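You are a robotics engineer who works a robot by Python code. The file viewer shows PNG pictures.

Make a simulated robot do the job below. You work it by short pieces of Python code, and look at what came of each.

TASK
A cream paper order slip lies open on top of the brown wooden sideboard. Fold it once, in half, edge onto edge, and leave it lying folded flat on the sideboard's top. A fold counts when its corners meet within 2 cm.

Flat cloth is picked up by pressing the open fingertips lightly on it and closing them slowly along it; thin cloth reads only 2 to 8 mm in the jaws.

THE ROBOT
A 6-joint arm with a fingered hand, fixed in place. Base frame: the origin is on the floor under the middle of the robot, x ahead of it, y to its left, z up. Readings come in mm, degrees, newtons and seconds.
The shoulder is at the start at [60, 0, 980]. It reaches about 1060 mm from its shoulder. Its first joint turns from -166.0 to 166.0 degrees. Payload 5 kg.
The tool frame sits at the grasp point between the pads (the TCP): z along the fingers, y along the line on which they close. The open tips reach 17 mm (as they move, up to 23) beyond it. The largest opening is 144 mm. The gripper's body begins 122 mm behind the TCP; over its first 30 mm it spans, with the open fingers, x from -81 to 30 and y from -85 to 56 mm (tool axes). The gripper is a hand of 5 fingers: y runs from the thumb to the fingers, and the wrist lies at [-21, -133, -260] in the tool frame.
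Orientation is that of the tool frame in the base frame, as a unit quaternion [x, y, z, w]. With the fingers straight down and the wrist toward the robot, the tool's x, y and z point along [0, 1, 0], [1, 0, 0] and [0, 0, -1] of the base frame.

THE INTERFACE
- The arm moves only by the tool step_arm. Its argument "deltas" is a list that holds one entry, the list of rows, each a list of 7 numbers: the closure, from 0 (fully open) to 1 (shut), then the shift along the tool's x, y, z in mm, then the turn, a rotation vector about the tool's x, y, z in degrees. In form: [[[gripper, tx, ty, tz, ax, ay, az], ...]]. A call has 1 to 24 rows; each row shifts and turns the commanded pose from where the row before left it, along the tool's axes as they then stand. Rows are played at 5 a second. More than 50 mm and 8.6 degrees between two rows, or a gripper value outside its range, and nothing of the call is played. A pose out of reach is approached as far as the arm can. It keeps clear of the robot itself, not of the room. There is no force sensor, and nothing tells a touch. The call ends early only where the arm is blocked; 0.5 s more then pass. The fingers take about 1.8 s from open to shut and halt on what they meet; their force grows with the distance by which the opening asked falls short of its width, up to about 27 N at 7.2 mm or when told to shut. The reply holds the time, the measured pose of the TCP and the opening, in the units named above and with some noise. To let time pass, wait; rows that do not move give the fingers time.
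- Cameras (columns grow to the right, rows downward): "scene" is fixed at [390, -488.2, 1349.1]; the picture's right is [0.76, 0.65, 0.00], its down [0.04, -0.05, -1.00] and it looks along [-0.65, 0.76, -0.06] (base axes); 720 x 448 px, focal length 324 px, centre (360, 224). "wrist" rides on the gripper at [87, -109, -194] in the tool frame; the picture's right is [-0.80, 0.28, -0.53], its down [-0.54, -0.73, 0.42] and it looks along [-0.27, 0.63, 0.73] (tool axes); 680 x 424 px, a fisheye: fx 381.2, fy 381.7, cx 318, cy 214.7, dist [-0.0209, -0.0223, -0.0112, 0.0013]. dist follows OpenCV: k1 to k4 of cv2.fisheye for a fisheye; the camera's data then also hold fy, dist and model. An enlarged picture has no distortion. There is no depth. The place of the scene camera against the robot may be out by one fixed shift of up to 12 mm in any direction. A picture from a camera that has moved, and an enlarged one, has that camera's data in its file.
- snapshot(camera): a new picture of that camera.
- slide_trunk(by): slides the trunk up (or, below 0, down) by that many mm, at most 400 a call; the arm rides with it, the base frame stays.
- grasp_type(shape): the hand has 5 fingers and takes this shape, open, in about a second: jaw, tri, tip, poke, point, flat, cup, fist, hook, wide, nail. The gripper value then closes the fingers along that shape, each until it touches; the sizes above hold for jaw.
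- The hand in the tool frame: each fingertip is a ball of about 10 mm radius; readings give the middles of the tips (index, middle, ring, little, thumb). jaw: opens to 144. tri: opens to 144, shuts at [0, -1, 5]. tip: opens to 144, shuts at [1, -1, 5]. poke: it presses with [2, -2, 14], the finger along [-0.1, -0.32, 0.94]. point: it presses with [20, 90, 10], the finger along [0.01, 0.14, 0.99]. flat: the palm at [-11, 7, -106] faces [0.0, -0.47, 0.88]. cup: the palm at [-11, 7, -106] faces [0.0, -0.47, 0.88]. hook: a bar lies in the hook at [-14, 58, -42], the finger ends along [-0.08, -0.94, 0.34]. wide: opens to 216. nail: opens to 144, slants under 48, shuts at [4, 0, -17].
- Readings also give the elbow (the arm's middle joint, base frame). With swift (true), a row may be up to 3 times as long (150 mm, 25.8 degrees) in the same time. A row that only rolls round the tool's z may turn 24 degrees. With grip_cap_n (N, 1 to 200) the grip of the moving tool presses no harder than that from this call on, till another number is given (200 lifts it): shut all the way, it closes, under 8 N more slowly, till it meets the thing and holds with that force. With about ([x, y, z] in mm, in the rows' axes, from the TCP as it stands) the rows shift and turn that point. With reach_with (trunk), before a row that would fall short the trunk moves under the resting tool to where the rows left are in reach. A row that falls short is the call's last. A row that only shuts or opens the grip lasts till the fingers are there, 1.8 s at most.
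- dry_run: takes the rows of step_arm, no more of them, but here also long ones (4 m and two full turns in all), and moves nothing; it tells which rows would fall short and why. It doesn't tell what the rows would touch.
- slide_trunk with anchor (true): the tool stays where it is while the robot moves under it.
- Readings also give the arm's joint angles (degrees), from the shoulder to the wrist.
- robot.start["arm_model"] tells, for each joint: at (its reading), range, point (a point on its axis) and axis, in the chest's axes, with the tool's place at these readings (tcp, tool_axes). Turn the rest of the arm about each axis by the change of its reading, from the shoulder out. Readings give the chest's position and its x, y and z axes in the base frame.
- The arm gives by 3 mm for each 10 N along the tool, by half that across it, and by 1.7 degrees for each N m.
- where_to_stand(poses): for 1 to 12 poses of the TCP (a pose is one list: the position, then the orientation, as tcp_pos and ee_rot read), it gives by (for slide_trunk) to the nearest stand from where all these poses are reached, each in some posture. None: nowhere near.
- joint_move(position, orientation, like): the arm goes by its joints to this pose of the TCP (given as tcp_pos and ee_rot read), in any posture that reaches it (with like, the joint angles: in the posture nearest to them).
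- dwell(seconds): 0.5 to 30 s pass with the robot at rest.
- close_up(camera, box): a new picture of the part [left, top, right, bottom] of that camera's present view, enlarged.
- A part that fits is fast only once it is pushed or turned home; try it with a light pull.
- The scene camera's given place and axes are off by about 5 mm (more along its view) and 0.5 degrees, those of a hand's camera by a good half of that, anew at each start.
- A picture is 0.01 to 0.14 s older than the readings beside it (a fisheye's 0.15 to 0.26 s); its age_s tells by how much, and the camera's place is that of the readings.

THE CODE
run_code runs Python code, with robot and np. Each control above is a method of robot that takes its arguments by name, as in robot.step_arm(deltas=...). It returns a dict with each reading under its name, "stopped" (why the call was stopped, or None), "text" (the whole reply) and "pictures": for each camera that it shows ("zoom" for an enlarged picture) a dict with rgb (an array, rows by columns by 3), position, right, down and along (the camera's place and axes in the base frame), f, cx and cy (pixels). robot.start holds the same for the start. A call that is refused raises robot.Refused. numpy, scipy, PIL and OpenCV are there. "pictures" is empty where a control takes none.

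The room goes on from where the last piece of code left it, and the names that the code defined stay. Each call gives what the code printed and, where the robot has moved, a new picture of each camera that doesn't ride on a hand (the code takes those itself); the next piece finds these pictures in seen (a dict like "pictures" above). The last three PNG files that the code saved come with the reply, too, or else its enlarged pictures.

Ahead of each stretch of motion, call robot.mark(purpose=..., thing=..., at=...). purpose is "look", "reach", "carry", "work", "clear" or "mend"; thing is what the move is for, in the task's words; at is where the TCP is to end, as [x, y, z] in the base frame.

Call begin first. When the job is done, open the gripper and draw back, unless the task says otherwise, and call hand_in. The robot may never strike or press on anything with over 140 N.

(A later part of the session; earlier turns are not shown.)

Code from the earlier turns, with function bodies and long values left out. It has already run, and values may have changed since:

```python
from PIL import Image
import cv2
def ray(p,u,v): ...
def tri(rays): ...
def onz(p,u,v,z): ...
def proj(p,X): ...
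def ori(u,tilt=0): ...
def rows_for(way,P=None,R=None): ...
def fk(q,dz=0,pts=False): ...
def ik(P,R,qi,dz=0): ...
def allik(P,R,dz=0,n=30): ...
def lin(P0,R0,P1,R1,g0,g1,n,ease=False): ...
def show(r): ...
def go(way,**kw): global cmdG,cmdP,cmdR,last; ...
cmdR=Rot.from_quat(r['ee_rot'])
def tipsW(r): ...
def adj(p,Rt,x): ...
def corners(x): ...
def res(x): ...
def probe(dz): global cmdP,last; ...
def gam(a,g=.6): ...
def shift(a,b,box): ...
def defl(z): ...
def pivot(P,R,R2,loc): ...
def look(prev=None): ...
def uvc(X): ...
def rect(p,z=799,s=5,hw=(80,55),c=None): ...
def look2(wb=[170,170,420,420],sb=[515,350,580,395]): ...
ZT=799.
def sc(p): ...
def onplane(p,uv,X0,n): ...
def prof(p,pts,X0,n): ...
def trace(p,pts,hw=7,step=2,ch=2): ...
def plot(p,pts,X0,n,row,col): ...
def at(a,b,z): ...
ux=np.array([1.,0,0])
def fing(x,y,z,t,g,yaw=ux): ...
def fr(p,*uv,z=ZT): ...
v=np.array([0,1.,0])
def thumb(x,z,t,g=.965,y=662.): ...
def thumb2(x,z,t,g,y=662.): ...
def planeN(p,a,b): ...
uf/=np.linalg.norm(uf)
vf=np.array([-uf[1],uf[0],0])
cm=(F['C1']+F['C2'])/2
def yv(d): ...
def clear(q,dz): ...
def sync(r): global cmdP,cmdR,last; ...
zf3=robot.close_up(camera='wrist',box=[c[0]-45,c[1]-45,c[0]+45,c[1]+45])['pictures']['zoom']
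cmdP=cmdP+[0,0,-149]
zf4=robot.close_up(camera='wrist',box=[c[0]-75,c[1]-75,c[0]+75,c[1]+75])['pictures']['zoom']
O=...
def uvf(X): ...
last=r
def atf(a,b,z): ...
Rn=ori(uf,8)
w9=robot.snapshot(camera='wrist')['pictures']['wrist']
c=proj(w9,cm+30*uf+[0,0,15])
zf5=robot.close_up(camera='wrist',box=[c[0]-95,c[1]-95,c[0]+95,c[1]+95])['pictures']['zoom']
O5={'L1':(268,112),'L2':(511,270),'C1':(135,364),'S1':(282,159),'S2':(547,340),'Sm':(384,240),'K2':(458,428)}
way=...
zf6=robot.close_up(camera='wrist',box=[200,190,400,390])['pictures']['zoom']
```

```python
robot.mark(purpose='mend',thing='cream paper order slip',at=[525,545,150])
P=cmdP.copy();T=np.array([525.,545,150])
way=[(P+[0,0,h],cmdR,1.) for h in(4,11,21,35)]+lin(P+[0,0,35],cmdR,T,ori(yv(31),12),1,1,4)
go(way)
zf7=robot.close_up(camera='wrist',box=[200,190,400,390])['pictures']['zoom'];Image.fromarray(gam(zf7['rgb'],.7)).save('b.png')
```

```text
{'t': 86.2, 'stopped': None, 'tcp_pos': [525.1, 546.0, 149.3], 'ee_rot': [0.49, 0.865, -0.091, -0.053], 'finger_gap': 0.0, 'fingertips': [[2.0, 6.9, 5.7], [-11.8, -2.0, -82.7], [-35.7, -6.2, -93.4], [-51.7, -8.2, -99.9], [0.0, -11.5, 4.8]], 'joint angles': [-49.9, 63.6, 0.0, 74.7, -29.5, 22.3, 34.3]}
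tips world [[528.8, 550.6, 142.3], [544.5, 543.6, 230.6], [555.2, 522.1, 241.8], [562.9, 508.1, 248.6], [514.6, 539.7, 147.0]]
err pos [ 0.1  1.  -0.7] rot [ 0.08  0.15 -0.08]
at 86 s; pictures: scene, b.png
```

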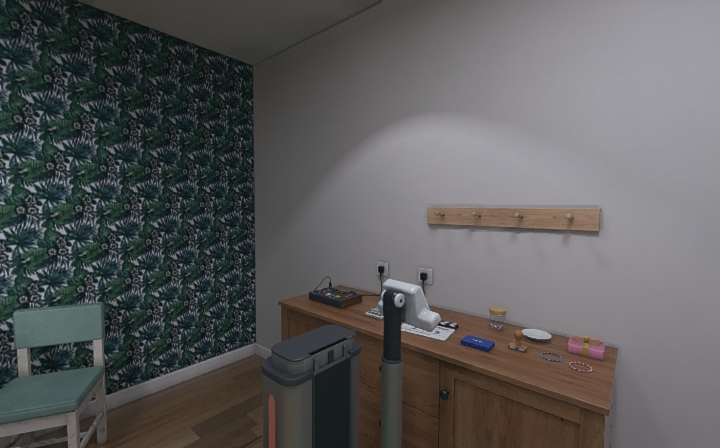

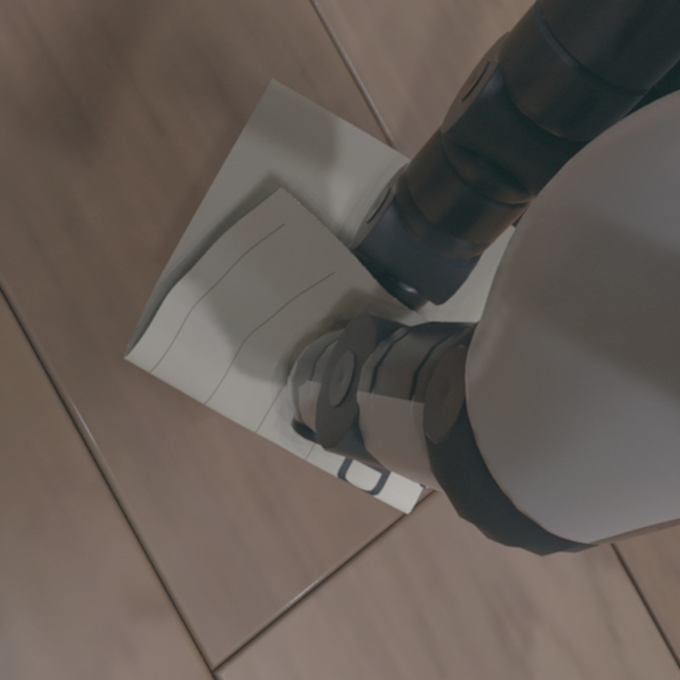

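```python
robot.mark(purpose='mend',thing='cream paper order slip',at=[525,540,830])
go(lin(cmdP,cmdR,np.array([525.,540,281]),ori(yv(28),14),1,1,5,True))
r=robot.slide_trunk(by=400);cmdP=cmdP+[0,0,400];sync(r)
r=robot.slide_trunk(by=149);cmdP=cmdP+[0,0,149];sync(r)
zf7=robot.close_up(camera='wrist',box=[200,190,400,390])['pictures']['zoom'];Image.fromarray(gam(zf7['rgb'],.7)).save('b.png')
```

```text
{'t': 87.8, 'stopped': None, 'tcp_pos': [524.8, 540.2, 280.4], 'ee_rot': [0.51, 0.852, -0.103, -0.063], 'finger_gap': 0.0, 'fingertips': [[2.0, 6.9, 5.7], [-11.8, -2.0, -82.7], [-35.7, -6.2, -93.4], [-51.7, -8.2, -99.9], [0.0, -11.5, 4.8]], 'joint angles': [-49.6, 49.7, 0.0, 78.7, -25.0, 35.8, 24.3]}
tips world [[528.5, 544.5, 273.2], [546.2, 538.1, 361.1], [556.2, 516.3, 372.5], [563.4, 502.0, 379.2], [513.9, 534.4, 278.5]]
err pos [-0.2  0.2 -0.6] rot [ 0.18 -0.06  0.18]
None [526.1, 539.9, 681.2] [-49.5, 49.5, 0.0, 78.7, -24.9, 36.0, 24.1] [-400.0, 190.0]
None [525.3, 539.4, 828.4] [-49.5, 49.5, 0.0, 78.9, -25.0, 35.9, 24.2] [-549.0, 41.0]
at 96 s; pictures: scene, b.png
```

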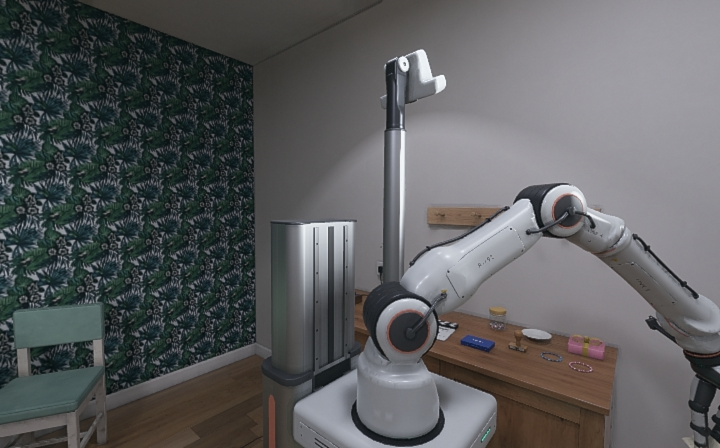

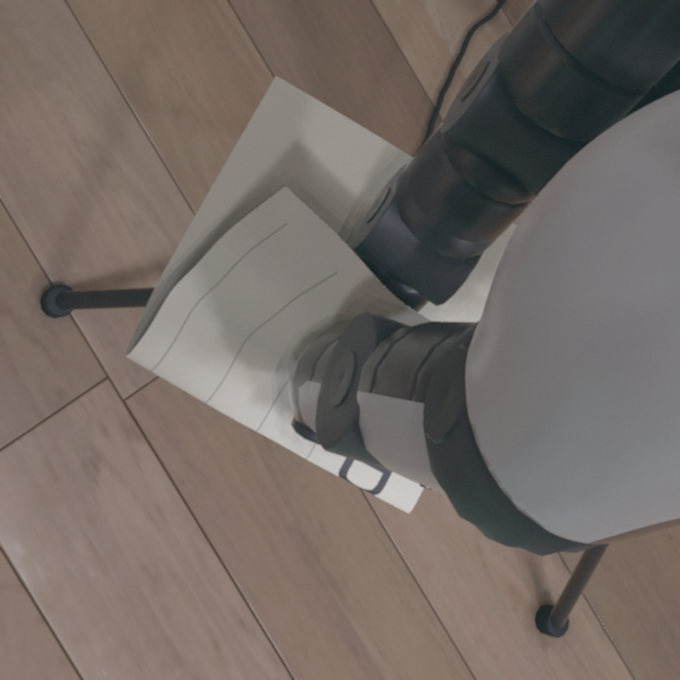

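```python
from scipy.interpolate import CubicSpline
def spl(keys,n):
    k=np.array(keys,float);t=np.linspace(0,1,len(k));cs=CubicSpline(t,k,bc_type='natural');out=[]
    for i in range(1,n+1):
        s=i/n;s=.6*s+.4*(3*s*s-2*s**3);x=cs(s);out.append((x[:3],ori(yv(x[3]),x[4]),float(np.clip(x[5],0,1))))
    return out
way=spl([[525,540,830,28,14,1],[485,605,875,14,7,1],[385,670,885,4,-6,1],[265,692,875,0,-20,1]],14)
q=np.array(last['joint angles'])
for P,R,g in way: q,e=ik(P,R,q,160);print(q[1].round(0),q[5].round(0),end=' | ')
print(robot.dry_run(deltas=[rows_for(way)])['text'])
robot.mark(purpose='carry',thing='cream paper order slip',at=[265,692,875])
go([(P,R,1.) for P,R,g in way])
zsD,zwD=look2(sb=[550,340,620,390],wb=[200,190,400,390])
```

```text
49.0 37.0 | 49.0 39.0 | 49.0 41.0 | 48.0 43.0 | 48.0 45.0 | 48.0 48.0 | 49.0 53.0 | 50.0 57.0 | 51.0 63.0 | 52.0 68.0 | 54.0 73.0 | 55.0 77.0 | 57.0 81.0 | 58.0 85.0 | every row is in reach
fingertips at the last pose, as now bent (base frame): [[273.0, 693.0, 872.0], [233.0, 679.0, 952.0], [227.0, 654.0, 960.0], [223.0, 638.0, 966.0], [255.0, 691.0, 866.0]]
{'t': 99.4, 'stopped': None, 'tcp_pos': [265.3, 689.8, 875.8], 'ee_rot': [0.696, 0.696, 0.124, 0.123], 'finger_gap': 0.0, 'fingertips': [[2.0, 6.9, 5.7], [-11.8, -2.0, -82.7], [-35.7, -6.2, -93.4], [-51.7, -8.2, -99.9], [0.0, -11.5, 4.8]], 'joint angles': [-90.8, 57.1, 0.0, 71.1, -86.8, 83.9, 99.7]}
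tips world [[273.7, 691.8, 872.8], [235.0, 677.9, 952.7], [227.4, 654.0, 961.3], [223.2, 638.0, 966.7], [256.2, 689.8, 867.3]]
err pos [ 0.3 -2.2  0.8] rot [ 0.08 -0.12  0.01]
at 99 s; pictures: scene, a.png, b.png
```

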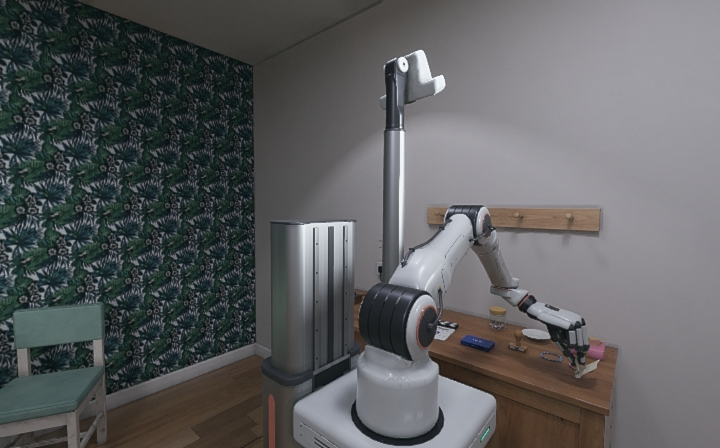

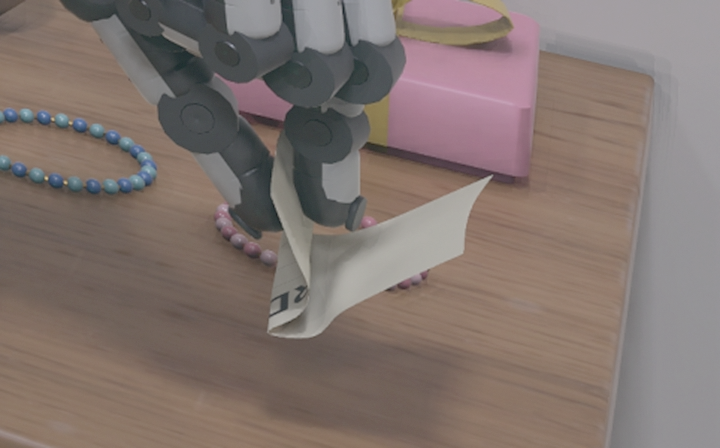

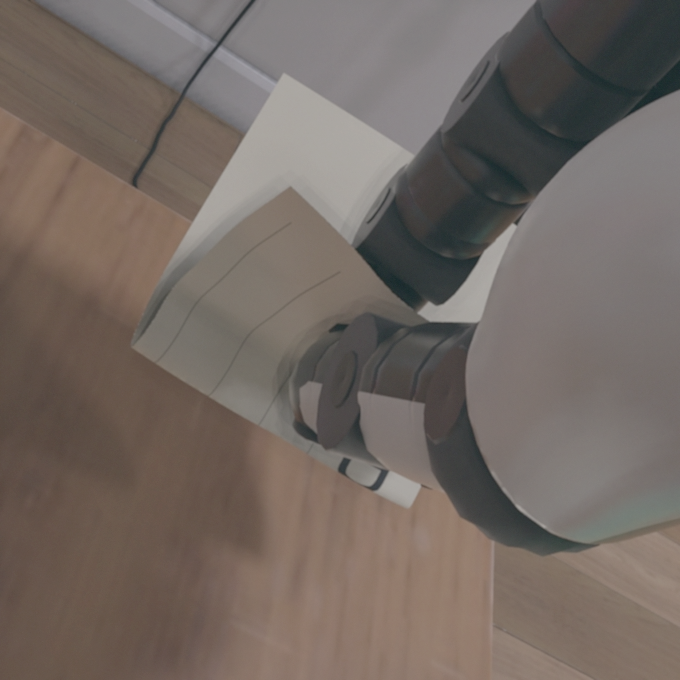

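```python
for nm,a_,b_ in(('crest front',(410,509),(268,333)),('long back',(284,73),(492,176)),('crest back',(131,347),(287,228)),('short back',(290,186),(283,128))):
    X,e=tri([ray(zwD,*a_),ray(sc(zsD),*b_)]);print(nm,X.round(1),np.round(e,1))
cfr=tri([ray(zwD,410,509),ray(sc(zsD),268,333)])[0]
ctr=np.array([265.,690,ZT])
print('short');prof(sc(zsD),[(268,333),(285,324),(300,316),(308,303),(311,285),(300,258),(288,230),(276,200),(272,180)],cfr,v)
print('long');prof(sc(zsD),[(268,333),(285,337),(305,337),(320,333),(335,316),(370,296),(420,271),(465,253)],cfr,v)
zsE=robot.close_up(camera='scene',box=[568,352,602,382])['pictures']['zoom'];Image.fromarray(gam(zsE['rgb'],.7)).save('a.png')
```

```text
crest front [261.  652.7 835.3] [0.9 0.9]
long back [314.5 726.7 878.7] [0.9 0.9]
crest back [257.4 726.9 841.3] [0.7 0.7]
short back [260.4 720.4 885.5] [7.9 7.9]
short
   (268, 333) [ -4.7 -37.3] 35.7 s 0
   (285, 324) [ -0.1 -37.3] 40.4 s 6.6
   (300, 316) [  3.9 -37.3] 44.6 s 12.4
   (308, 303) [  5.9 -37.3] 49.7 s 17.9
   (311, 285) [  6.5 -37.3] 56.0 s 24.3
   (300, 258) [  3.2 -37.3] 64.1 s 33.0
   (288, 230) [ -0.4 -37.3] 72.5 s 42.1
   (276, 200) [ -4.  -37.3] 81.5 s 51.8
   (272, 180) [ -5.3 -37.3] 87.9 s 58.4
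long
   (268, 333) [ -4.7 -37.3] 35.7 s 0
   (285, 337) [  0.  -37.3] 36.0 s 4.7
   (305, 337) [  5.5 -37.3] 38.0 s 10.6
   (320, 333) [  9.5 -37.3] 40.8 s 15.5
   (335, 316) [ 13.4 -37.3] 47.9 s 23.6
   (370, 296) [ 22.6 -37.3] 57.8 s 37.1
   (420, 271) [ 35.5 -37.3] 70.6 s 55.3
   (465, 253) [ 46.9 -37.3] 80.4 s 70.4
at 99 s; pictures: a.png
```

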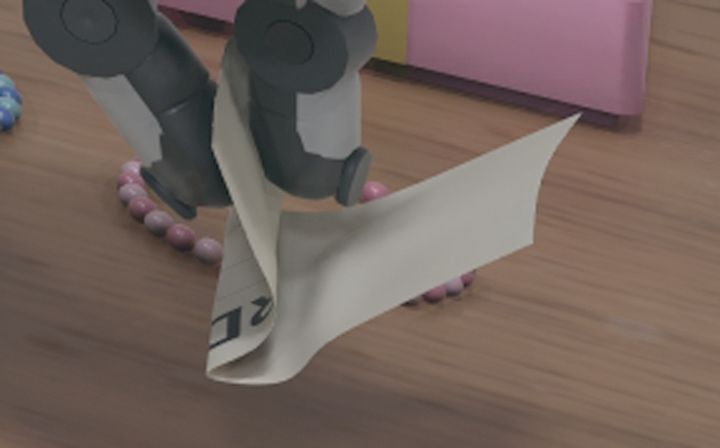

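```python
PN=np.array([0,-2.3,5.3])
def pin(x,z,t,g=1.,y=684.): R=ori(ux,t);return (np.array([x,y,z])-R.apply(PN),R,g)
pts=[(270,865,-27),(277,856,-34),(281,846,-40),(280,838,-42),(275,833,-42),(268,828,-41),(260,824,-38),(252,820.5,-33),(245,818.5,-27),(239,817,-20)]
way=[pin(*p) for p in pts]
print(robot.dry_run(deltas=[rows_for(way)])['text'])
robot.mark(purpose='work',thing='cream paper order slip',at=[float(a) for a in way[-1][0]])
go(way)
zsD,zwD=look2(sb=[550,355,605,395],wb=[200,190,400,390])
```

```text
every row is in reach
fingertips at the last pose, as now bent (base frame): [[247.0, 685.0, 819.0], [208.0, 671.0, 899.0], [201.0, 647.0, 908.0], [197.0, 631.0, 914.0], [229.0, 683.0, 814.0]]
{'t': 101.8, 'stopped': None, 'tcp_pos': [238.8, 682.3, 822.8], 'ee_rot': [0.698, 0.694, 0.125, 0.122], 'finger_gap': 0.0, 'fingertips': [[2.0, 6.9, 5.7], [-11.8, -2.0, -82.7], [-35.7, -6.2, -93.4], [-51.7, -8.2, -99.9], [-0.1, -11.1, 4.8]], 'joint angles': [-93.1, 61.9, 0.0, 70.6, -86.9, 83.5, 105.0]}
tips world [[247.2, 684.3, 819.8], [208.4, 670.2, 899.7], [200.7, 646.3, 908.2], [196.5, 630.3, 913.5], [230.0, 682.3, 814.5]]
err pos [-0.5 -1.7  0. ] rot [ 0.3  -0.12 -0.28]
at 102 s; pictures: scene, a.png, b.png
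```

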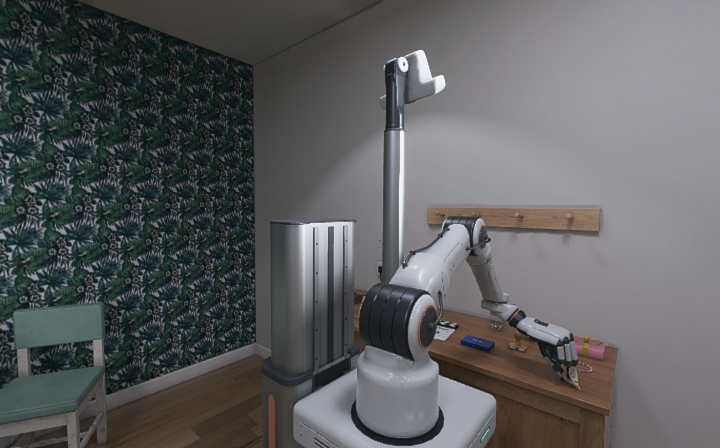

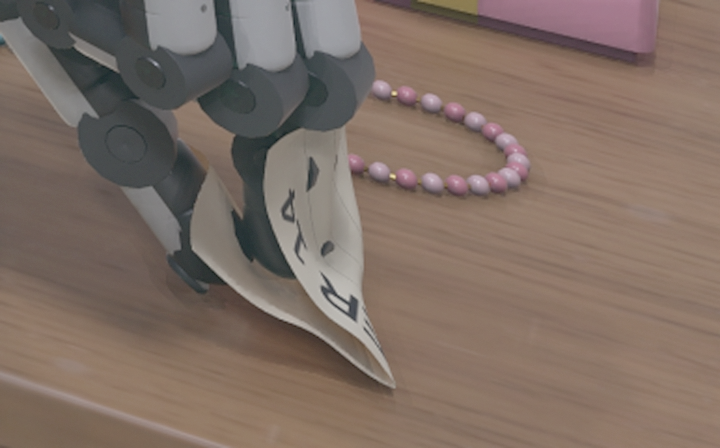

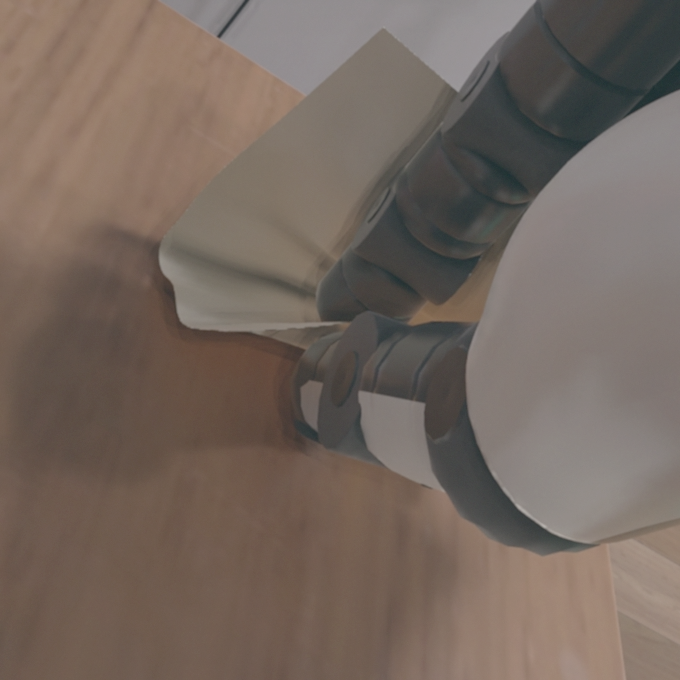

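```python
print('crest front',[fr(zsD,395,387,z=z_) for z_ in(799,802)])
X,e=tri([ray(zwD,384,28),ray(sc(zsD),345,120)]);print('long back?',X.round(1),e)
print('crest back',[onz(zwD,162,250,z_).round(1) for z_ in(799,804,810)],[onz(zwD,183,325,z_).round(1) for z_ in(799,804,810)])
zwE=robot.close_up(camera='wrist',box=[235,235,335,335])['pictures']['zoom'];Image.fromarray(gam(zwE['rgb'],.55)).save('b.png')
zsE=robot.close_up(camera='scene',box=[560,360,592,392])['pictures']['zoom'];Image.fromarray(gam(zsE['rgb'],.7)).save('a.png')
```

```text
crest front [[275.3, 659.9], [275.9, 653.6]]
long back? [262.  712.5 854.7] [np.float64(10.020964655908095), np.float64(10.020964655908333)]
crest back [array([250.2, 725.3, 799. ]), array([244.9, 726.6, 804. ]), array([238.4, 728.2, 810. ])] [array([234.8, 715.9, 799. ]), array([229.9, 717.4, 804. ]), array([224.1, 719.3, 810. ])]
at 102 s; pictures: b.png, a.png
```

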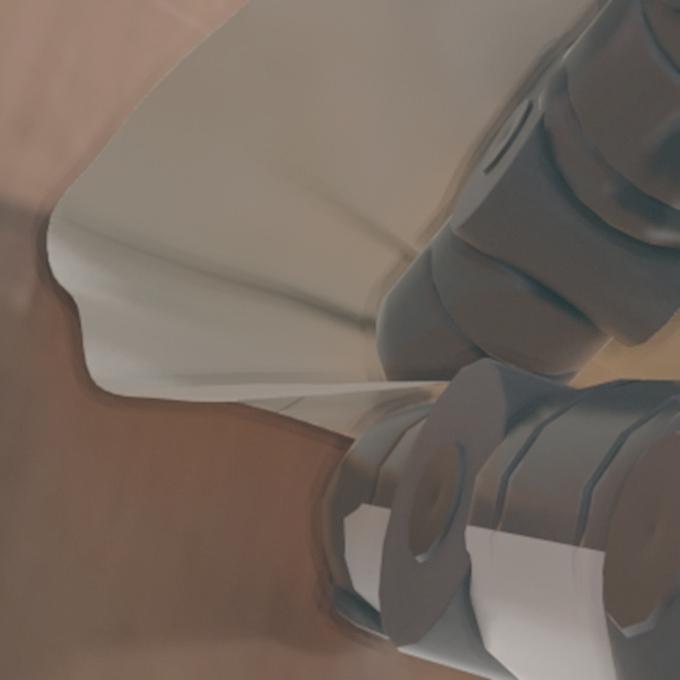

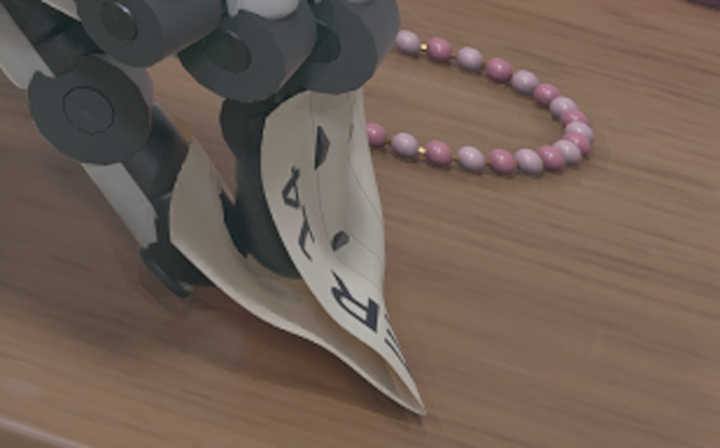

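```python
def idx(x,z,t,g,y=684.): R=ori(ux,t);return (np.array([x,y,z])-R.apply([0,82-73*g,5.7]),R,g)
pts=[(246.5,821,-16,.93),(245,823,-11,.86),(242,827,-7,.80),(238,835,-4,.76),(233,847,-2,.72),(228,862,0,.68),(224,878,0,.64)]
way=[idx(*p) for p in pts]
robot.mark(purpose='clear',thing='cream paper order slip',at=[float(a) for a in way[-1][0]])
go(way,grip_cap_n=200)
zsD,zwD=look2(sb=[545,355,605,395],wb=[150,160,370,380])
```

```text
{'t': 103.6, 'stopped': None, 'tcp_pos': [187.6, 683.7, 883.8], 'ee_rot': [0.708, 0.707, 0.002, 0.002], 'finger_gap': 47.2, 'fingertips': [[-0.3, 35.9, 6.2], [-11.9, -4.6, -67.1], [-36.2, -9.2, -79.4], [-52.9, -11.1, -88.3], [0.0, -35.9, 3.5]], 'joint angles': [-90.6, 49.6, 0.0, 73.7, -63.5, 75.9, 90.9]}
tips world [[223.5, 683.3, 877.8], [182.6, 671.8, 950.9], [177.9, 647.5, 963.1], [175.9, 630.8, 972.0], [151.7, 683.8, 880.1]]
err pos [-1.1 -0.3  0.1] rot [ 0.   -0.32 -0.08]
at 104 s; pictures: scene, a.png, b.png
```

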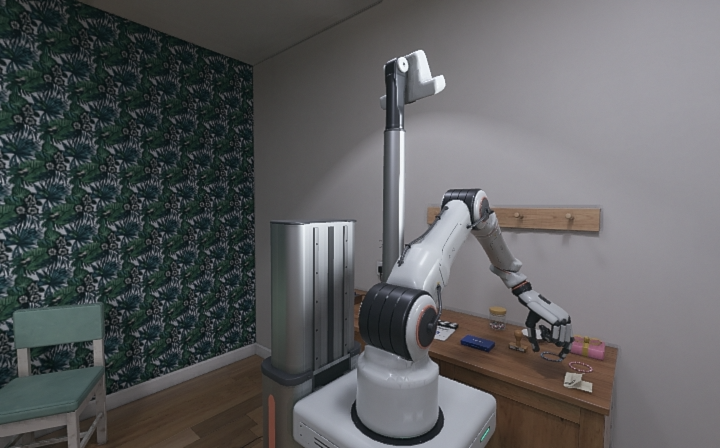

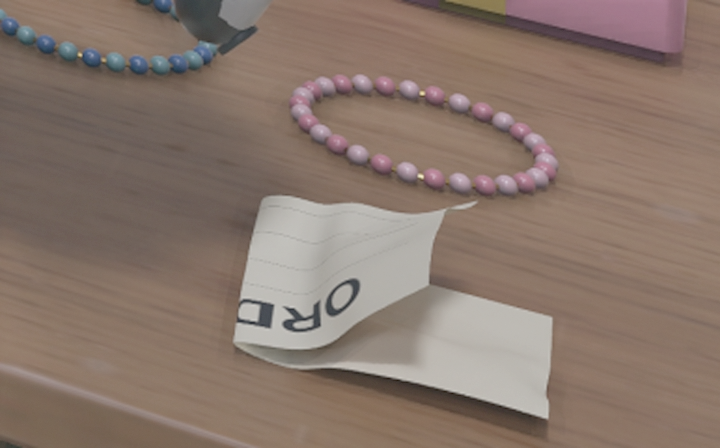

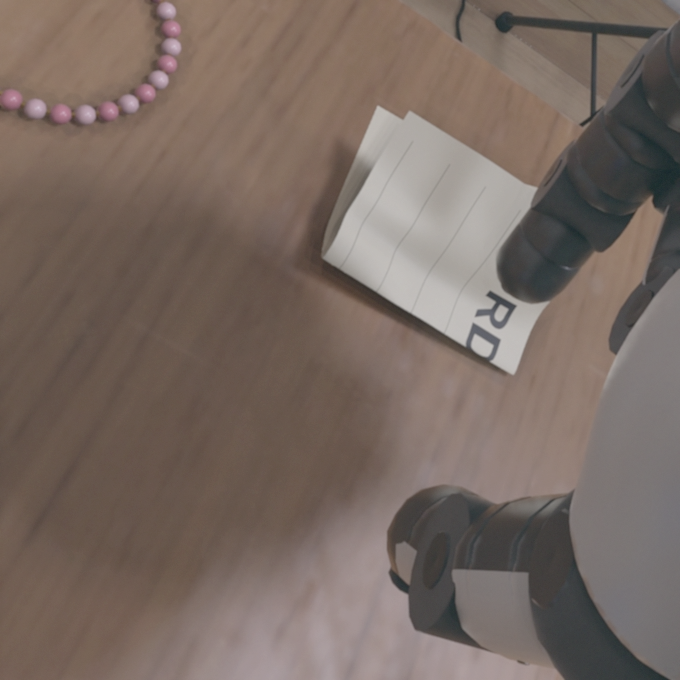

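```python
PT={}
for nm,a_,b_ in(('cf',(514,375),(234,343)),('cb',(322,258),(263,198)),('Lb',(377,106),(553,318)),('Sb',(408,111),(477,202))):
    X,e=tri([ray(zwD,*a_),ray(sc(zsD),*b_)]);print(nm,X.round(1),np.round(e,1));PT[nm]=X
print('Lf',fr(zsD,549,419))
vv=PT['cb']-PT['cf'];vv[2]=0;vv/=np.linalg.norm(vv);u=np.array([vv[1],-vv[0],0]);v=vv;ctr=(PT['cb']+PT['cf'])/2;ctr[2]=ZT;print(ctr,np.degrees(np.arctan2(u[1],u[0])))
print('short front');prof(sc(zsD),[(234,343),(265,346),(295,349),(320,347),(340,337),(360,321),(395,302),(429,285)],PT['cf'],v)
print('long front');prof(sc(zsD),[(234,343),(255,356),(280,366),(310,369),(340,370),(400,382),(480,401),(549,419)],PT['cf'],v)
print('short back');prof(sc(zsD),[(263,198),(285,196),(310,200),(330,203),(360,204),(400,212),(430,212),(455,207),(477,202)],PT['cb'],v)
zsE=robot.close_up(camera='scene',box=[560,368,596,395])['pictures']['zoom'];Image.fromarray(gam(zsE['rgb'],.8)).save('a.png')
```

```text
cf [234.3 645.5 802.1] [0. 0.]
cb [230.1 720.1 810.6] [0.3 0.3]
Lb [298.4 725.1 798.2] [0.2 0.2]
Sb [280.6 720.2 827.1] [0.3 0.3]
Lf [302.4, 663.5]
[232.17960426 682.84792376 799.        ] 3.232913348007625
short front
   (234, 343) [ -0.  -37.4] 3.1 s 0
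   (265, 346) [  7.  -37.4] 4.7 s 7.2
   (295, 349) [ 13.8 -37.4] 6.2 s 14.2
   (320, 347) [ 19.3 -37.4] 8.7 s 20.2
   (340, 337) [ 23.6 -37.4] 12.9 s 26.3
   (360, 321) [ 27.9 -37.4] 18.8 s 33.5
   (395, 302) [ 35.4 -37.4] 26.5 s 44.3
   (429, 285) [ 42.6 -37.4] 33.6 s 54.4
long front
   (234, 343) [ -0.  -37.4] 3.1 s 0
   (255, 356) [  4.8 -37.4] 1.2 s 5.2
   (280, 366) [ 10.6 -37.4] 0.4 s 11.0
   (310, 369) [ 17.3 -37.4] 1.9 s 17.9
   (340, 370) [ 23.9 -37.4] 4.0 s 24.9
   (400, 382) [ 37.2 -37.4] 5.3 s 38.2
   (480, 401) [ 54.5 -37.4] 6.3 s 55.6
   (549, 419) [ 69.2 -37.4] 6.7 s 70.2
short back
   (263, 198) [ 0.3 37.4] 11.8 s 0
   (285, 196) [ 5.5 37.4] 14.1 s 5.7
   (310, 200) [11.5 37.4] 14.8 s 11.8
   (330, 203) [16.3 37.4] 15.5 s 16.6
   (360, 204) [23.3 37.4] 17.5 s 23.9
   (400, 212) [32.7 37.4] 18.2 s 33.3
   (430, 212) [39.6 37.4] 20.4 s 40.5
   (455, 207) [45.3 37.4] 23.7 s 47.1
   (477, 202) [50.2 37.4] 26.7 s 52.9
at 104 s; pictures: a.png
```

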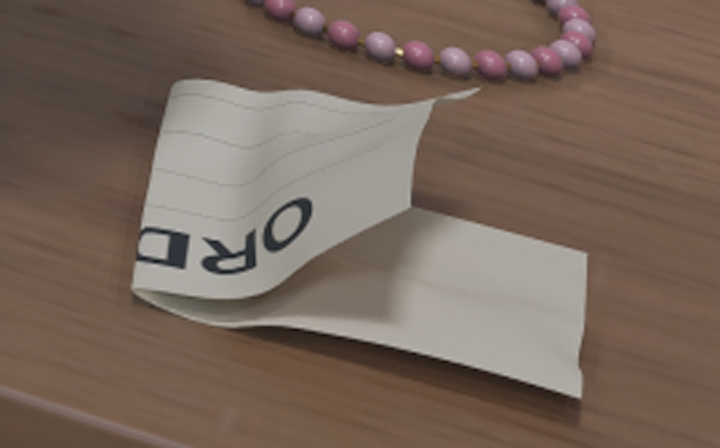

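```python
import shutil,importlib.util,os,time
print([shutil.which(x) for x in('gcc','cc','g++','clang','tcc')],[importlib.util.find_spec(m) is not None for m in('numba','matplotlib')],os.cpu_count())
```

```text
[None, None, None, None, None] [False, False] 2
at 104 s; pictures: none, as the robot has not moved
```

```python
class Paper:
    h=7.94;r=.5
    def __init__(s,rest,p,ty=28,w=1e-5,mt=.5,ms=.6):
        s.rest=np.radians(np.array(rest,float));s.p=p.copy();s.v=np.zeros_like(p);s.ty=np.radians(ty);s.w=w;s.mt=mt;s.ms=ms
        s.tt=np.zeros(17);s.ts=np.zeros((17,16));s.tb=np.zeros((2,49));s.balls=np.array([[-300,100.],[300,100.]]);s.R=np.array([11.5,11.]);s.mb=np.array([1.,.9])
        I,Jj=np.meshgrid(np.arange(17),np.arange(16),indexing='ij');s.mask=(I!=Jj)&(I!=Jj+1)
        t=np.linspace(0,16,49);s.Wm=np.zeros((49,17));i=np.minimum(t.astype(int),15);s.Wm[np.arange(49),i]=1-(t-i);s.Wm[np.arange(49),i+1]+=t-i
    def ang(s):
        e=np.diff(s.p,axis=0);a=np.diff(np.arctan2(e[:,1],e[:,0]));return (a+2.4)%(2*np.pi)-2.4
    def run(s,b1=None,n=4000):
        b0=s.balls.copy();b1=b0 if b1 is None else np.array(b1,float);dt=.4;ks=.7;kc=.5;k=1/s.h;vb=(b1-b0)/(n*dt)
        for it in range(n):
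            p=s.p;v=s.v;e=p[1:]-p[:-1];L=np.hypot(e[:,0],e[:,1]);t=e/L[:,None];nn=t[:,::-1]*[-1,1];dv=v[1:]-v[:-1]
            a=np.arctan2(e[:,1],e[:,0]);th=(a[1:]-a[:-1]+2.4)%(2*np.pi)-2.4
            el=np.clip(th-s.rest,-s.ty,s.ty);s.rest=th-el;om=(dv*nn).sum(1)/L;M=k*el+2.*(om[1:]-om[:-1])
            Q=np.zeros(16);Q[1:]-=M;Q[:-1]+=M
            fe=nn*(Q/L)[:,None]-t*(ks*(L-s.h)+.2*(dv*t).sum(1))[:,None]
            F=-.003*v;F[1:]+=fe;F[:-1]-=fe;F[:,1]-=s.w*s.h
            N=np.maximum(s.r-p[:,1],0)*kc;s.tt=np.clip(s.tt-.2*v[:,0]*dt,-s.mt*N,s.mt*N);F[:,0]+=s.tt;F[:,1]+=N-.1*v[:,1]*(N>0)
            d=p[:,None]-p[None,:-1];uu=np.clip((d*t).sum(2)/L,0,1);d=d-uu[...,None]*e;D=np.hypot(d[...,0],d[...,1])
            ii,jj=np.nonzero((D<2*s.r)&s.mask);ts=np.zeros((17,16))
            if len(ii):
                n_=d[ii,jj]/D[ii,jj,None];N=kc*.6*(2*s.r-D[ii,jj]);w_=uu[ii,jj,None];tg=n_[:,::-1]*[-1,1]
                vr=v[ii]-v[jj]*(1-w_)-v[jj+1]*w_;ft=np.clip(s.ts[ii,jj]-.1*(vr*tg).sum(1)*dt,-s.ms*N,s.ms*N);ts[ii,jj]=ft
                f=n_*(N-.03*(vr*n_).sum(1))[:,None]+tg*ft[:,None];np.add.at(F,ii,f);np.add.at(F,jj,-f*(1-w_));np.add.at(F,jj+1,-f*w_)
            s.ts=ts
            B=b0+vb*it*dt;d=(s.Wm@p)[None]-B[:,None];D=np.hypot(d[...,0],d[...,1]);N=np.maximum(s.R[:,None]+s.r-D,0)*kc*.6
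            if N.any():
                n_=d/D[...,None];tg=n_[...,::-1]*[-1,1];vr=(s.Wm@v)[None]-vb[:,None];lim=s.mb[:,None]*N
                s.tb=np.clip(s.tb-.2*(vr*tg).sum(2)*dt,-lim,lim);F+=s.Wm.T@(n_*N[...,None]+tg*s.tb[...,None]).sum(0)
            else:s.tb[:]=0
            s.v=v+F*dt;s.p=p+s.v*dt
        s.balls=b1;return s
def build(rest,flip=False):
    th=np.radians(rest);a=np.r_[0,np.cumsum(th)];a-=a[-2]
    p=np.vstack([[0,0],np.cumsum(7.94*np.c_[np.cos(a),np.sin(a)],0)]);p-=p[-1];p[:,1]-=p[:,1].min()-.5
    return p
def snap(P,lab=''):
    return (P.p.copy(),P.balls.copy(),P.R.copy(),lab+' d=%.1f h=%.1f'%(np.linalg.norm(P.p[0]-P.p[-1]),P.p[:,1].max()))
def draw(frames,fn='a.png',x0=-95,cols=3):
    W_,H_=400,170;img=np.full((H_*((len(frames)+cols-1)//cols),W_*cols,3),255,'uint8')
    for k,(p,B,R,lab) in enumerate(frames):
        t=np.full((H_,W_,3),255,'uint8');f=lambda q:(int((q[0]-x0)*3),int(H_-12-q[1]*3))
        cv2.line(t,(0,H_-12),(W_,H_-12),(150,100,50),1)
        for b,r_ in zip(B,R):cv2.circle(t,f(b),int(r_*3),(120,120,120),1,cv2.LINE_AA)
        cv2.polylines(t,[np.array([f(q) for q in p])],False,(0,0,0),1,cv2.LINE_AA)
        for i,q in enumerate(p):cv2.circle(t,f(q),2,(255,0,0) if i==7 else (0,160,0) if i==8 else (0,0,255),-1)
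        cv2.putText(t,lab,(5,14),0,.45,(0,0,0));img[k//cols*H_:(k//cols+1)*H_,k%cols*W_:(k%cols+1)*W_]=t
    Image.fromarray(img).save(fn)
# hinges at nodes 1..15 (node 7 = present fold, node 8 = middle)
rest0=[0,-8,0,-12,-14,0,134,20,20,-6,0,0,0,0,0]
t0_=time.time();P0_=Paper(rest0,build(rest0)).run(n=9000);print(time.time()-t0_,P0_.p[[0,7,16]].round(1),np.degrees(P0_.ang()).round(0))
draw([snap(P0_)])
```

```text
1.149106502532959 [[-13.2   7. ]
 [-68.1   9.5]
 [  0.    0.5]] [  0.  -7.   2.  -9. -10.   6. 142.  26.  24.  -3.   2.   0.  -0.  -0.
   0.]
at 104 s; pictures: a.png
```

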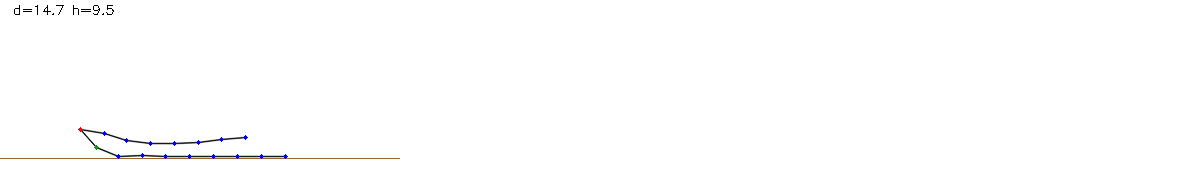

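```python
import copy
rest0=[0,-8,0,-14,-18,-4,122,12,16,-8,0,0,0,0,0]
P0_=Paper(rest0,build(rest0)).run(n=12000);print(P0_.p[[0,4,7,16]].round(1),np.degrees(P0_.ang()).round(0))
fr_=[snap(P0_,'now')]
FAR=[[-300,100],[300,100]]
def rel(P):
    b=P.balls.copy();b[:,1]+=70;P.run(b,5000);P.run(n=9000);return P
def put(P,b): P.balls=np.array(b,float);return P
for sx in(3,8):
    P=copy.deepcopy(P0_);xc=P.p[7,0]
    put(P,[[xc+sx,30],[300,100]]).run([[xc+sx,13.1],[300,100]],6000);fr_.append(snap(P,'press s=%d'%sx));rel(P);fr_.append(snap(P,'released'));print(np.degrees(P.rest).round(0))
for path in([(-79,12),(-72,19),(-66,21),(-62,21)],[(-79,12),(-73,15),(-67,17),(-62,18)]):
    P=copy.deepcopy(P0_);put(P,[[-84,12],[-2,20]]).run([[-84,12],[-2,11.7]],2500)
    for q in path:P.run([q,[-2,11.7]],3000)
    fr_.append(snap(P,'push'));P.run([[-90,18],[-2,11.7]],4000);rel(P);fr_.append(snap(P,'released'));print(np.degrees(P.rest).round(0))
draw(fr_)
```

```text
[[-28.3  41. ]
 [-48.6  16.6]
 [-70.    6.5]
 [  0.    0.5]] [  0.  -8.   1. -12. -15.   1. 128.  16.  18.  -6.   2.   1.   0.  -0.
  -0.]
[  0.  -8.   0. -14. -18.  -4. 143.  12.  16.  -8.   0.   0.   0.   0.
   0.]
[  0.  -8.   0. -14. -18.  -4. 145.  12.  16.  -8.   0.   0.   0.   0.
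   0.]
[  0.  -8.   0. -14. -18.  -4. 122.  28.  55.  -8.   0.   0.   0.   0.
   0.]
[  0.  -8.   0. -14. -18. -52. 122.  65.  51.  -8.   0.   0.   0.   0.
   0.]
at 104 s; pictures: a.png
```

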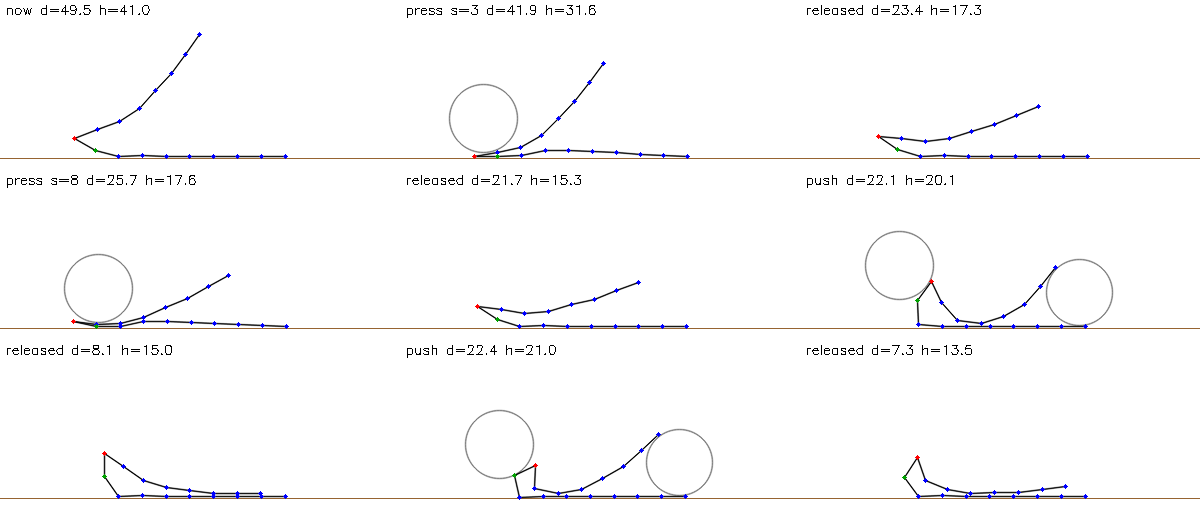

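```python
rest0=[0,-8,0,-12,-16,-2,127,13,18,-8,0,0,0,0,0]
P0_=Paper(rest0,build(rest0)).run(n=12000);print(P0_.p[[0,4,7,16]].round(1))
A_=[-2,11.7]
P1_=copy.deepcopy(P0_);put(P1_,[[-84,12],[-2,20]]).run([[-84,12],A_],2500)
for q in [(-79,12),(-72,19),(-66,21),(-62,21)]:P1_.run([q,A_],3000)
fr_=[snap(P1_,'push')];P1_.run([[-80,22],A_],4000);rel(P1_);fr_.append(snap(P1_,'released'));print(np.degrees(P1_.rest).round(0),P1_.p[[0,7,8,9,16]].round(1))
xe=P1_.p[16,0];xc=P1_.p[7,0];zc=P1_.p[7,1]
for nm,ax,path in(('steer',-2,[(-2,zc+11),(3,zc+7),(6,15),(6,13.2)]),('steer2',-2,[(-5,zc+10),(1,zc+7),(5,15),(5,13.2)]),('clamp',-14,[(0,zc+11),(0,15),(0,13.2)]),('clamp2',-14,[(-3,zc+11),(0,18),(2,13.2)]),('straight',-2,[(0,zc+11),(0,15),(0,13.2)])):
    P=copy.deepcopy(P1_);A2=[xe+ax,11.7 if ax>-5 else 12.6];put(P,[[xc+path[0][0],zc+16],[A2[0],22]]).run([[xc+path[0][0],zc+15],A2],2500)
    for q in path:P.run([[xc+q[0],q[1]],A2],2500)
    fr_.append(snap(P,nm));rel(P);fr_.append(snap(P,'released'));print(nm,np.degrees(P.rest).round(0))
draw(fr_,cols=2)
```

```text
[[-18.1  27. ]
 [-46.   11.8]
 [-69.4   7.8]
 [  0.1   0.5]]
[  0.  -8.   0. -12. -16.  -2. 127.  24.  54.  -8.   0.   0.   0.   0.
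   0.] [[ -8.9   1.5]
 [-61.4  14.7]
 [-60.2   6.9]
 [-55.5   0.5]
 [  0.1   0.5]]
steer [  0.  -8.   5.  -0.  37. -94.  45. 144.  37.  -8.   0.  -3.   0.   0.
   1.]
steer2 [  0.  -8.   1.  -2. -16. 194. 145. 140.  46.  -8.   0.   0.   0.   0.
   0.]
clamp [  0.  -8.   0. -12. -16. -14. 127.  79.  21.  -8.   0.   0.   0.   0.
   0.]
clamp2 [ -3.  -8.   8.  20.  34. -67.  49. 142.  23.  -8.   0.   0.   0.   0.
   0.]
straight [  0.   0.  24. -12. -16. -12.  44. 139.  24.  -8.   0.   0.   0.   0.
   0.]
at 104 s; pictures: a.png
```

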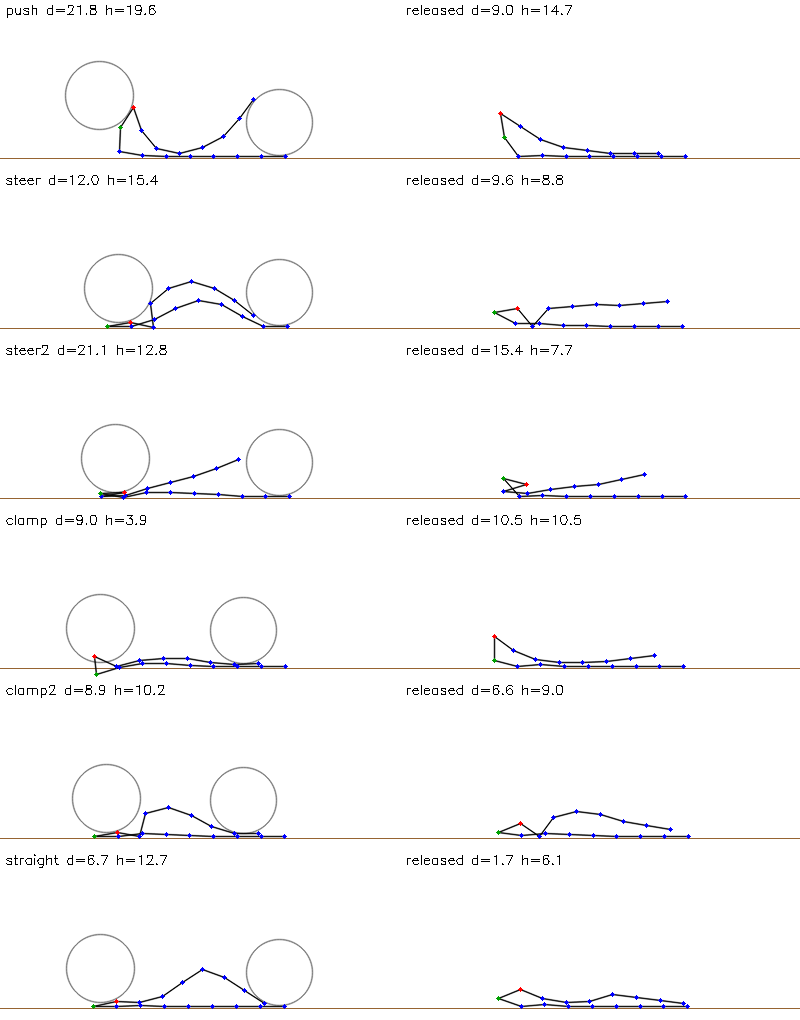

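```python
fr_=[]
for dx in(-5,-2,1,4):
    P=copy.deepcopy(P1_);put(P,[[xc+dx,zc+14],[300,100]]).run([[xc+dx,13.2],[300,100]],6000)
    rel(P);fr_.append(snap(P,'free press dx=%d'%dx));print(dx,np.degrees(P.rest).round(0))
def push(P0,mu=1.,dz=0,dx=0,R=11.5,path=[(-79,12),(-72,19),(-66,21),(-62,21)]):
    P=copy.deepcopy(P0);P.mb[0]=mu;P.R[0]=R;put(P,[[-86,12+dz],[-2,20]]).run([[-86,12+dz],A_],2000)
    for q in path:P.run([(q[0]+dx,q[1]+dz),A_],2500)
    return P
for mu,dz,dx in((.6,0,0),(.4,0,0),(1,3,0),(1,2,-3),(1,2,3),(.7,3,0)):
    P=push(P0_,mu,dz,dx);fr_.append(snap(P,'mu %.1f dz %d dx %d'%(mu,dz,dx)));P.run([[-82,22],A_],3000);rel(P);fr_.append(snap(P,'released'));print(mu,dz,dx,np.degrees(P.rest).round(0))
draw(fr_,cols=2)
```

```text
-5 [  0.  -8.   0. -12. -16.  -9. 117.  95.  34.  -8.   0.   0.   0.   0.
   0.]
-2 [  0.  -8.   0. -12. -16.  -4.  62. 129.  28.  -8.   0.   0.   0.   0.
   0.]
1 [  0.  -8.   0. -12. -16. -10.  11. 145.  21.  -8.   0.   0.   0.   0.
   0.]
4 [  0.  -8.   0. -12. -16.  -9. 137.  47.  32.  -8.   0.   0.   0.   0.
   0.]
0.6 0 0 [  0.  -8.   0. -12. -16.  -2. 127.  24.  54.  -8.   0.   0.   0.   0.
   0.]
0.4 0 0 [  0.  -8.   0. -12. -16.  -2. 127.  24.  54.  -8.   0.   0.   0.   0.
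   0.]
1 3 0 [  0.  -8.   0. -12. -16.  -2. 127.  13.  50.  -8.   0.   0.   0.   0.
   0.]
1 2 -3 [  0.  -8.   0. -12. -16.  -2. 127.  13.  18.  -8.   0.   0.   0.   0.
   0.]
1 2 3 [  0.  -8.   0. -12. -24.  -2. 127.  38.  52.  -8.   0.   0.   0.   0.
   0.]
0.7 3 0 [  0.  -8.   0. -12. -16.  -2. 127.  13.  50.  -8.   0.   0.   0.   0.
   0.]
at 104 s; pictures: a.png
```

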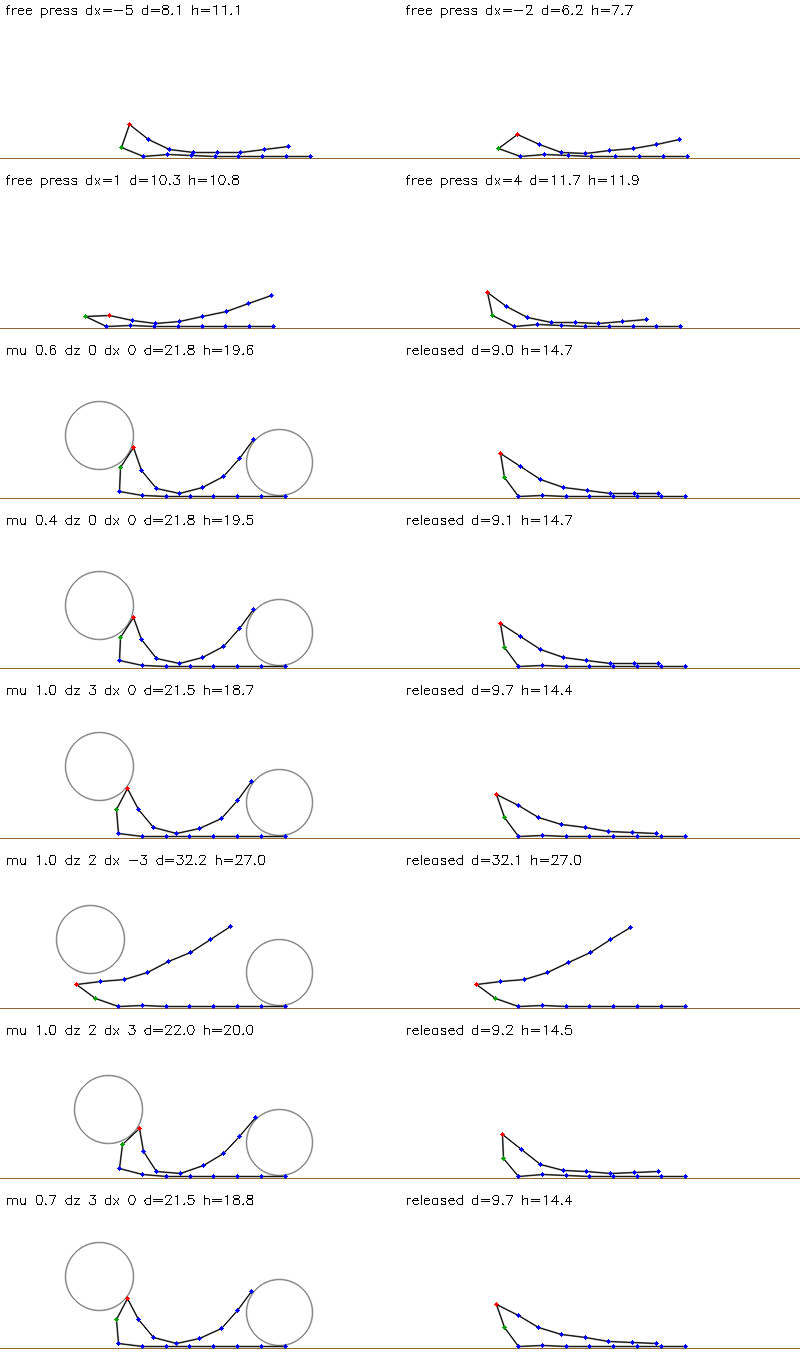

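```python
def two(uT,zT,uF,zF,vv=6.):
    "pose from the wanted centres of the thumb tip and of the index/middle tips, along u"
    d=np.array([uF-uT,zF-zT]);L=np.linalg.norm(d);span=np.sqrt(L*L-4.);g=(164.3-span)/143.8
    t=np.degrees(np.arctan2(-d[1],d[0])-np.arctan2(2.,span));R=ori(u,t)
    return (at(uF,vv,zF)-R.apply([0,82-71.5*g,6.2]),R,float(g))
robot.mark(purpose='reach',thing='cream paper order slip',at=[float(a) for a in two(-16,813,64,811.5)[0]])
r=robot.grasp_type(shape='jaw');last=r;cmdG=0.
T=two(-16,852,66,850)
way=lin(cmdP,cmdR,T[0],T[1],0,T[2],7,True)+[two(-16,z_+1.5,uF,z_) for z_,uF in((838,66),(827,65),(819,64),(814,64),(811,64))]
go(way)
zsD,zwD=look2(sb=[555,360,610,400],wb=[170,170,420,420]);print([(uvc(t).tolist(),t[2].round(1)) for t in tipsW(last)])
```

```text
{'t': 107.8, 'stopped': None, 'tcp_pos': [254.4, 688.8, 817.5], 'ee_rot': [0.687, 0.726, 0.002, 0.0], 'finger_gap': 59.4, 'fingertips': [[8.0, 40.3, 6.0], [-16.1, 40.1, 5.3], [-39.5, 41.7, 0.5], [-61.9, 44.7, -17.1], [1.0, -41.1, 4.2]], 'joint angles': [-84.6, 56.0, 0.0, 72.7, -64.3, 64.6, 93.0]}
tips world [[294.2, 699.0, 811.6], [295.3, 675.0, 812.3], [298.2, 651.7, 817.0], [302.4, 629.4, 834.6], [213.3, 687.5, 813.2]]
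err pos [-1.3 -1.4  0.6] rot [ 0.15  0.2  -0.07]
[([62.8, 12.7], np.float64(811.6)), ([62.6, -11.4], np.float64(812.3)), ([64.2, -34.9], np.float64(817.0)), ([67.1, -57.3], np.float64(834.6)), ([-18.6, 5.8], np.float64(813.2))]
at 108 s; pictures: scene, a.png, b.png
```

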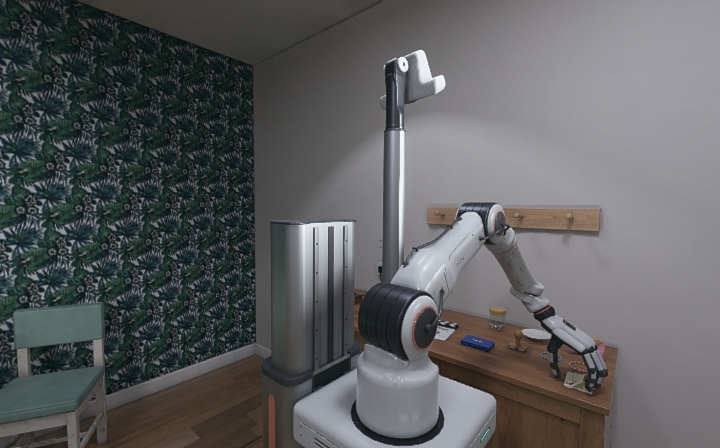

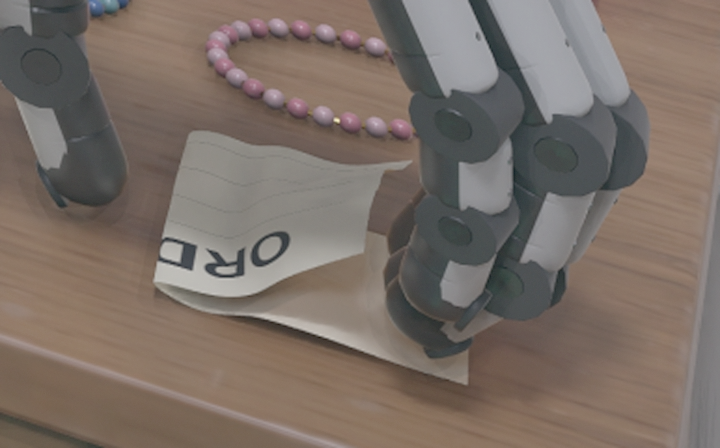

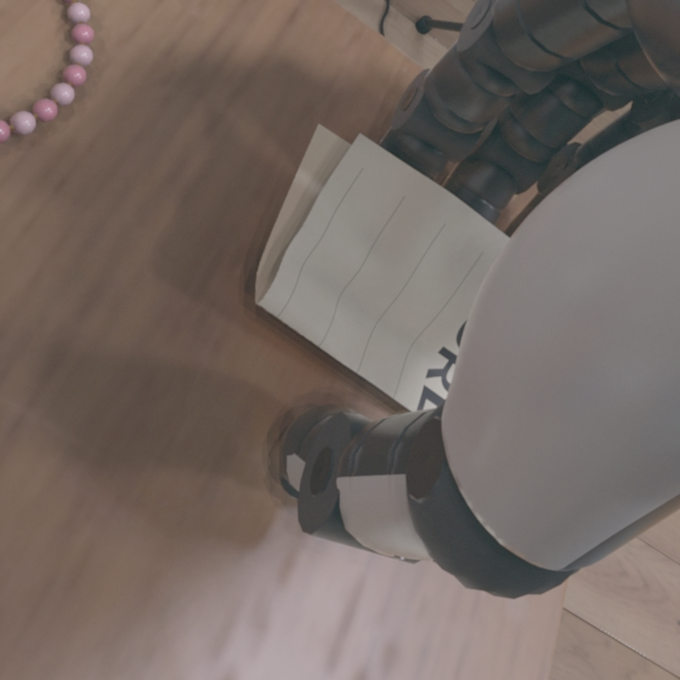

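```python
robot.mark(purpose='work',thing='cream paper order slip',at=[float(a) for a in two(4,821,64,811.5)[0]])
go([two(-16,811.3,64,809),two(-12.5,811.3,64,809),two(-9,811.3,64,809),two(-5.5,811.3,64,809)])
zsD,zwD=look2(sb=[555,360,610,400],wb=[170,170,420,420]);print([(uvc(t).tolist(),t[2].round(1)) for t in tipsW(last)])
```

```text
{'t': 109.1, 'stopped': None, 'tcp_pos': [258.6, 688.3, 816.5], 'ee_rot': [0.686, 0.727, -0.002, 0.0], 'finger_gap': 39.3, 'fingertips': [[8.2, 25.3, 4.6], [-16.1, 29.7, 3.6], [-39.1, 26.6, -0.9], [-61.3, 29.2, -16.9], [1.2, -21.5, 2.5]], 'joint angles': [-84.0, 56.3, 0.0, 72.2, -63.8, 64.5, 92.0]}
tips world [[283.4, 697.9, 811.8], [289.2, 673.9, 812.9], [287.4, 650.8, 817.4], [291.4, 628.8, 833.5], [237.1, 688.2, 814.1]]
err pos [-2.4 -2.2  1.1] rot [-0.15 -0.09  0.09]
[([52.0, 12.2], np.float64(811.8)), ([56.4, -12.1], np.float64(812.9)), ([53.4, -35.1], np.float64(817.4)), ([56.0, -57.3], np.float64(833.5)), ([5.2, 5.1], np.float64(814.1))]
at 110 s; pictures: scene, a.png, b.png
```

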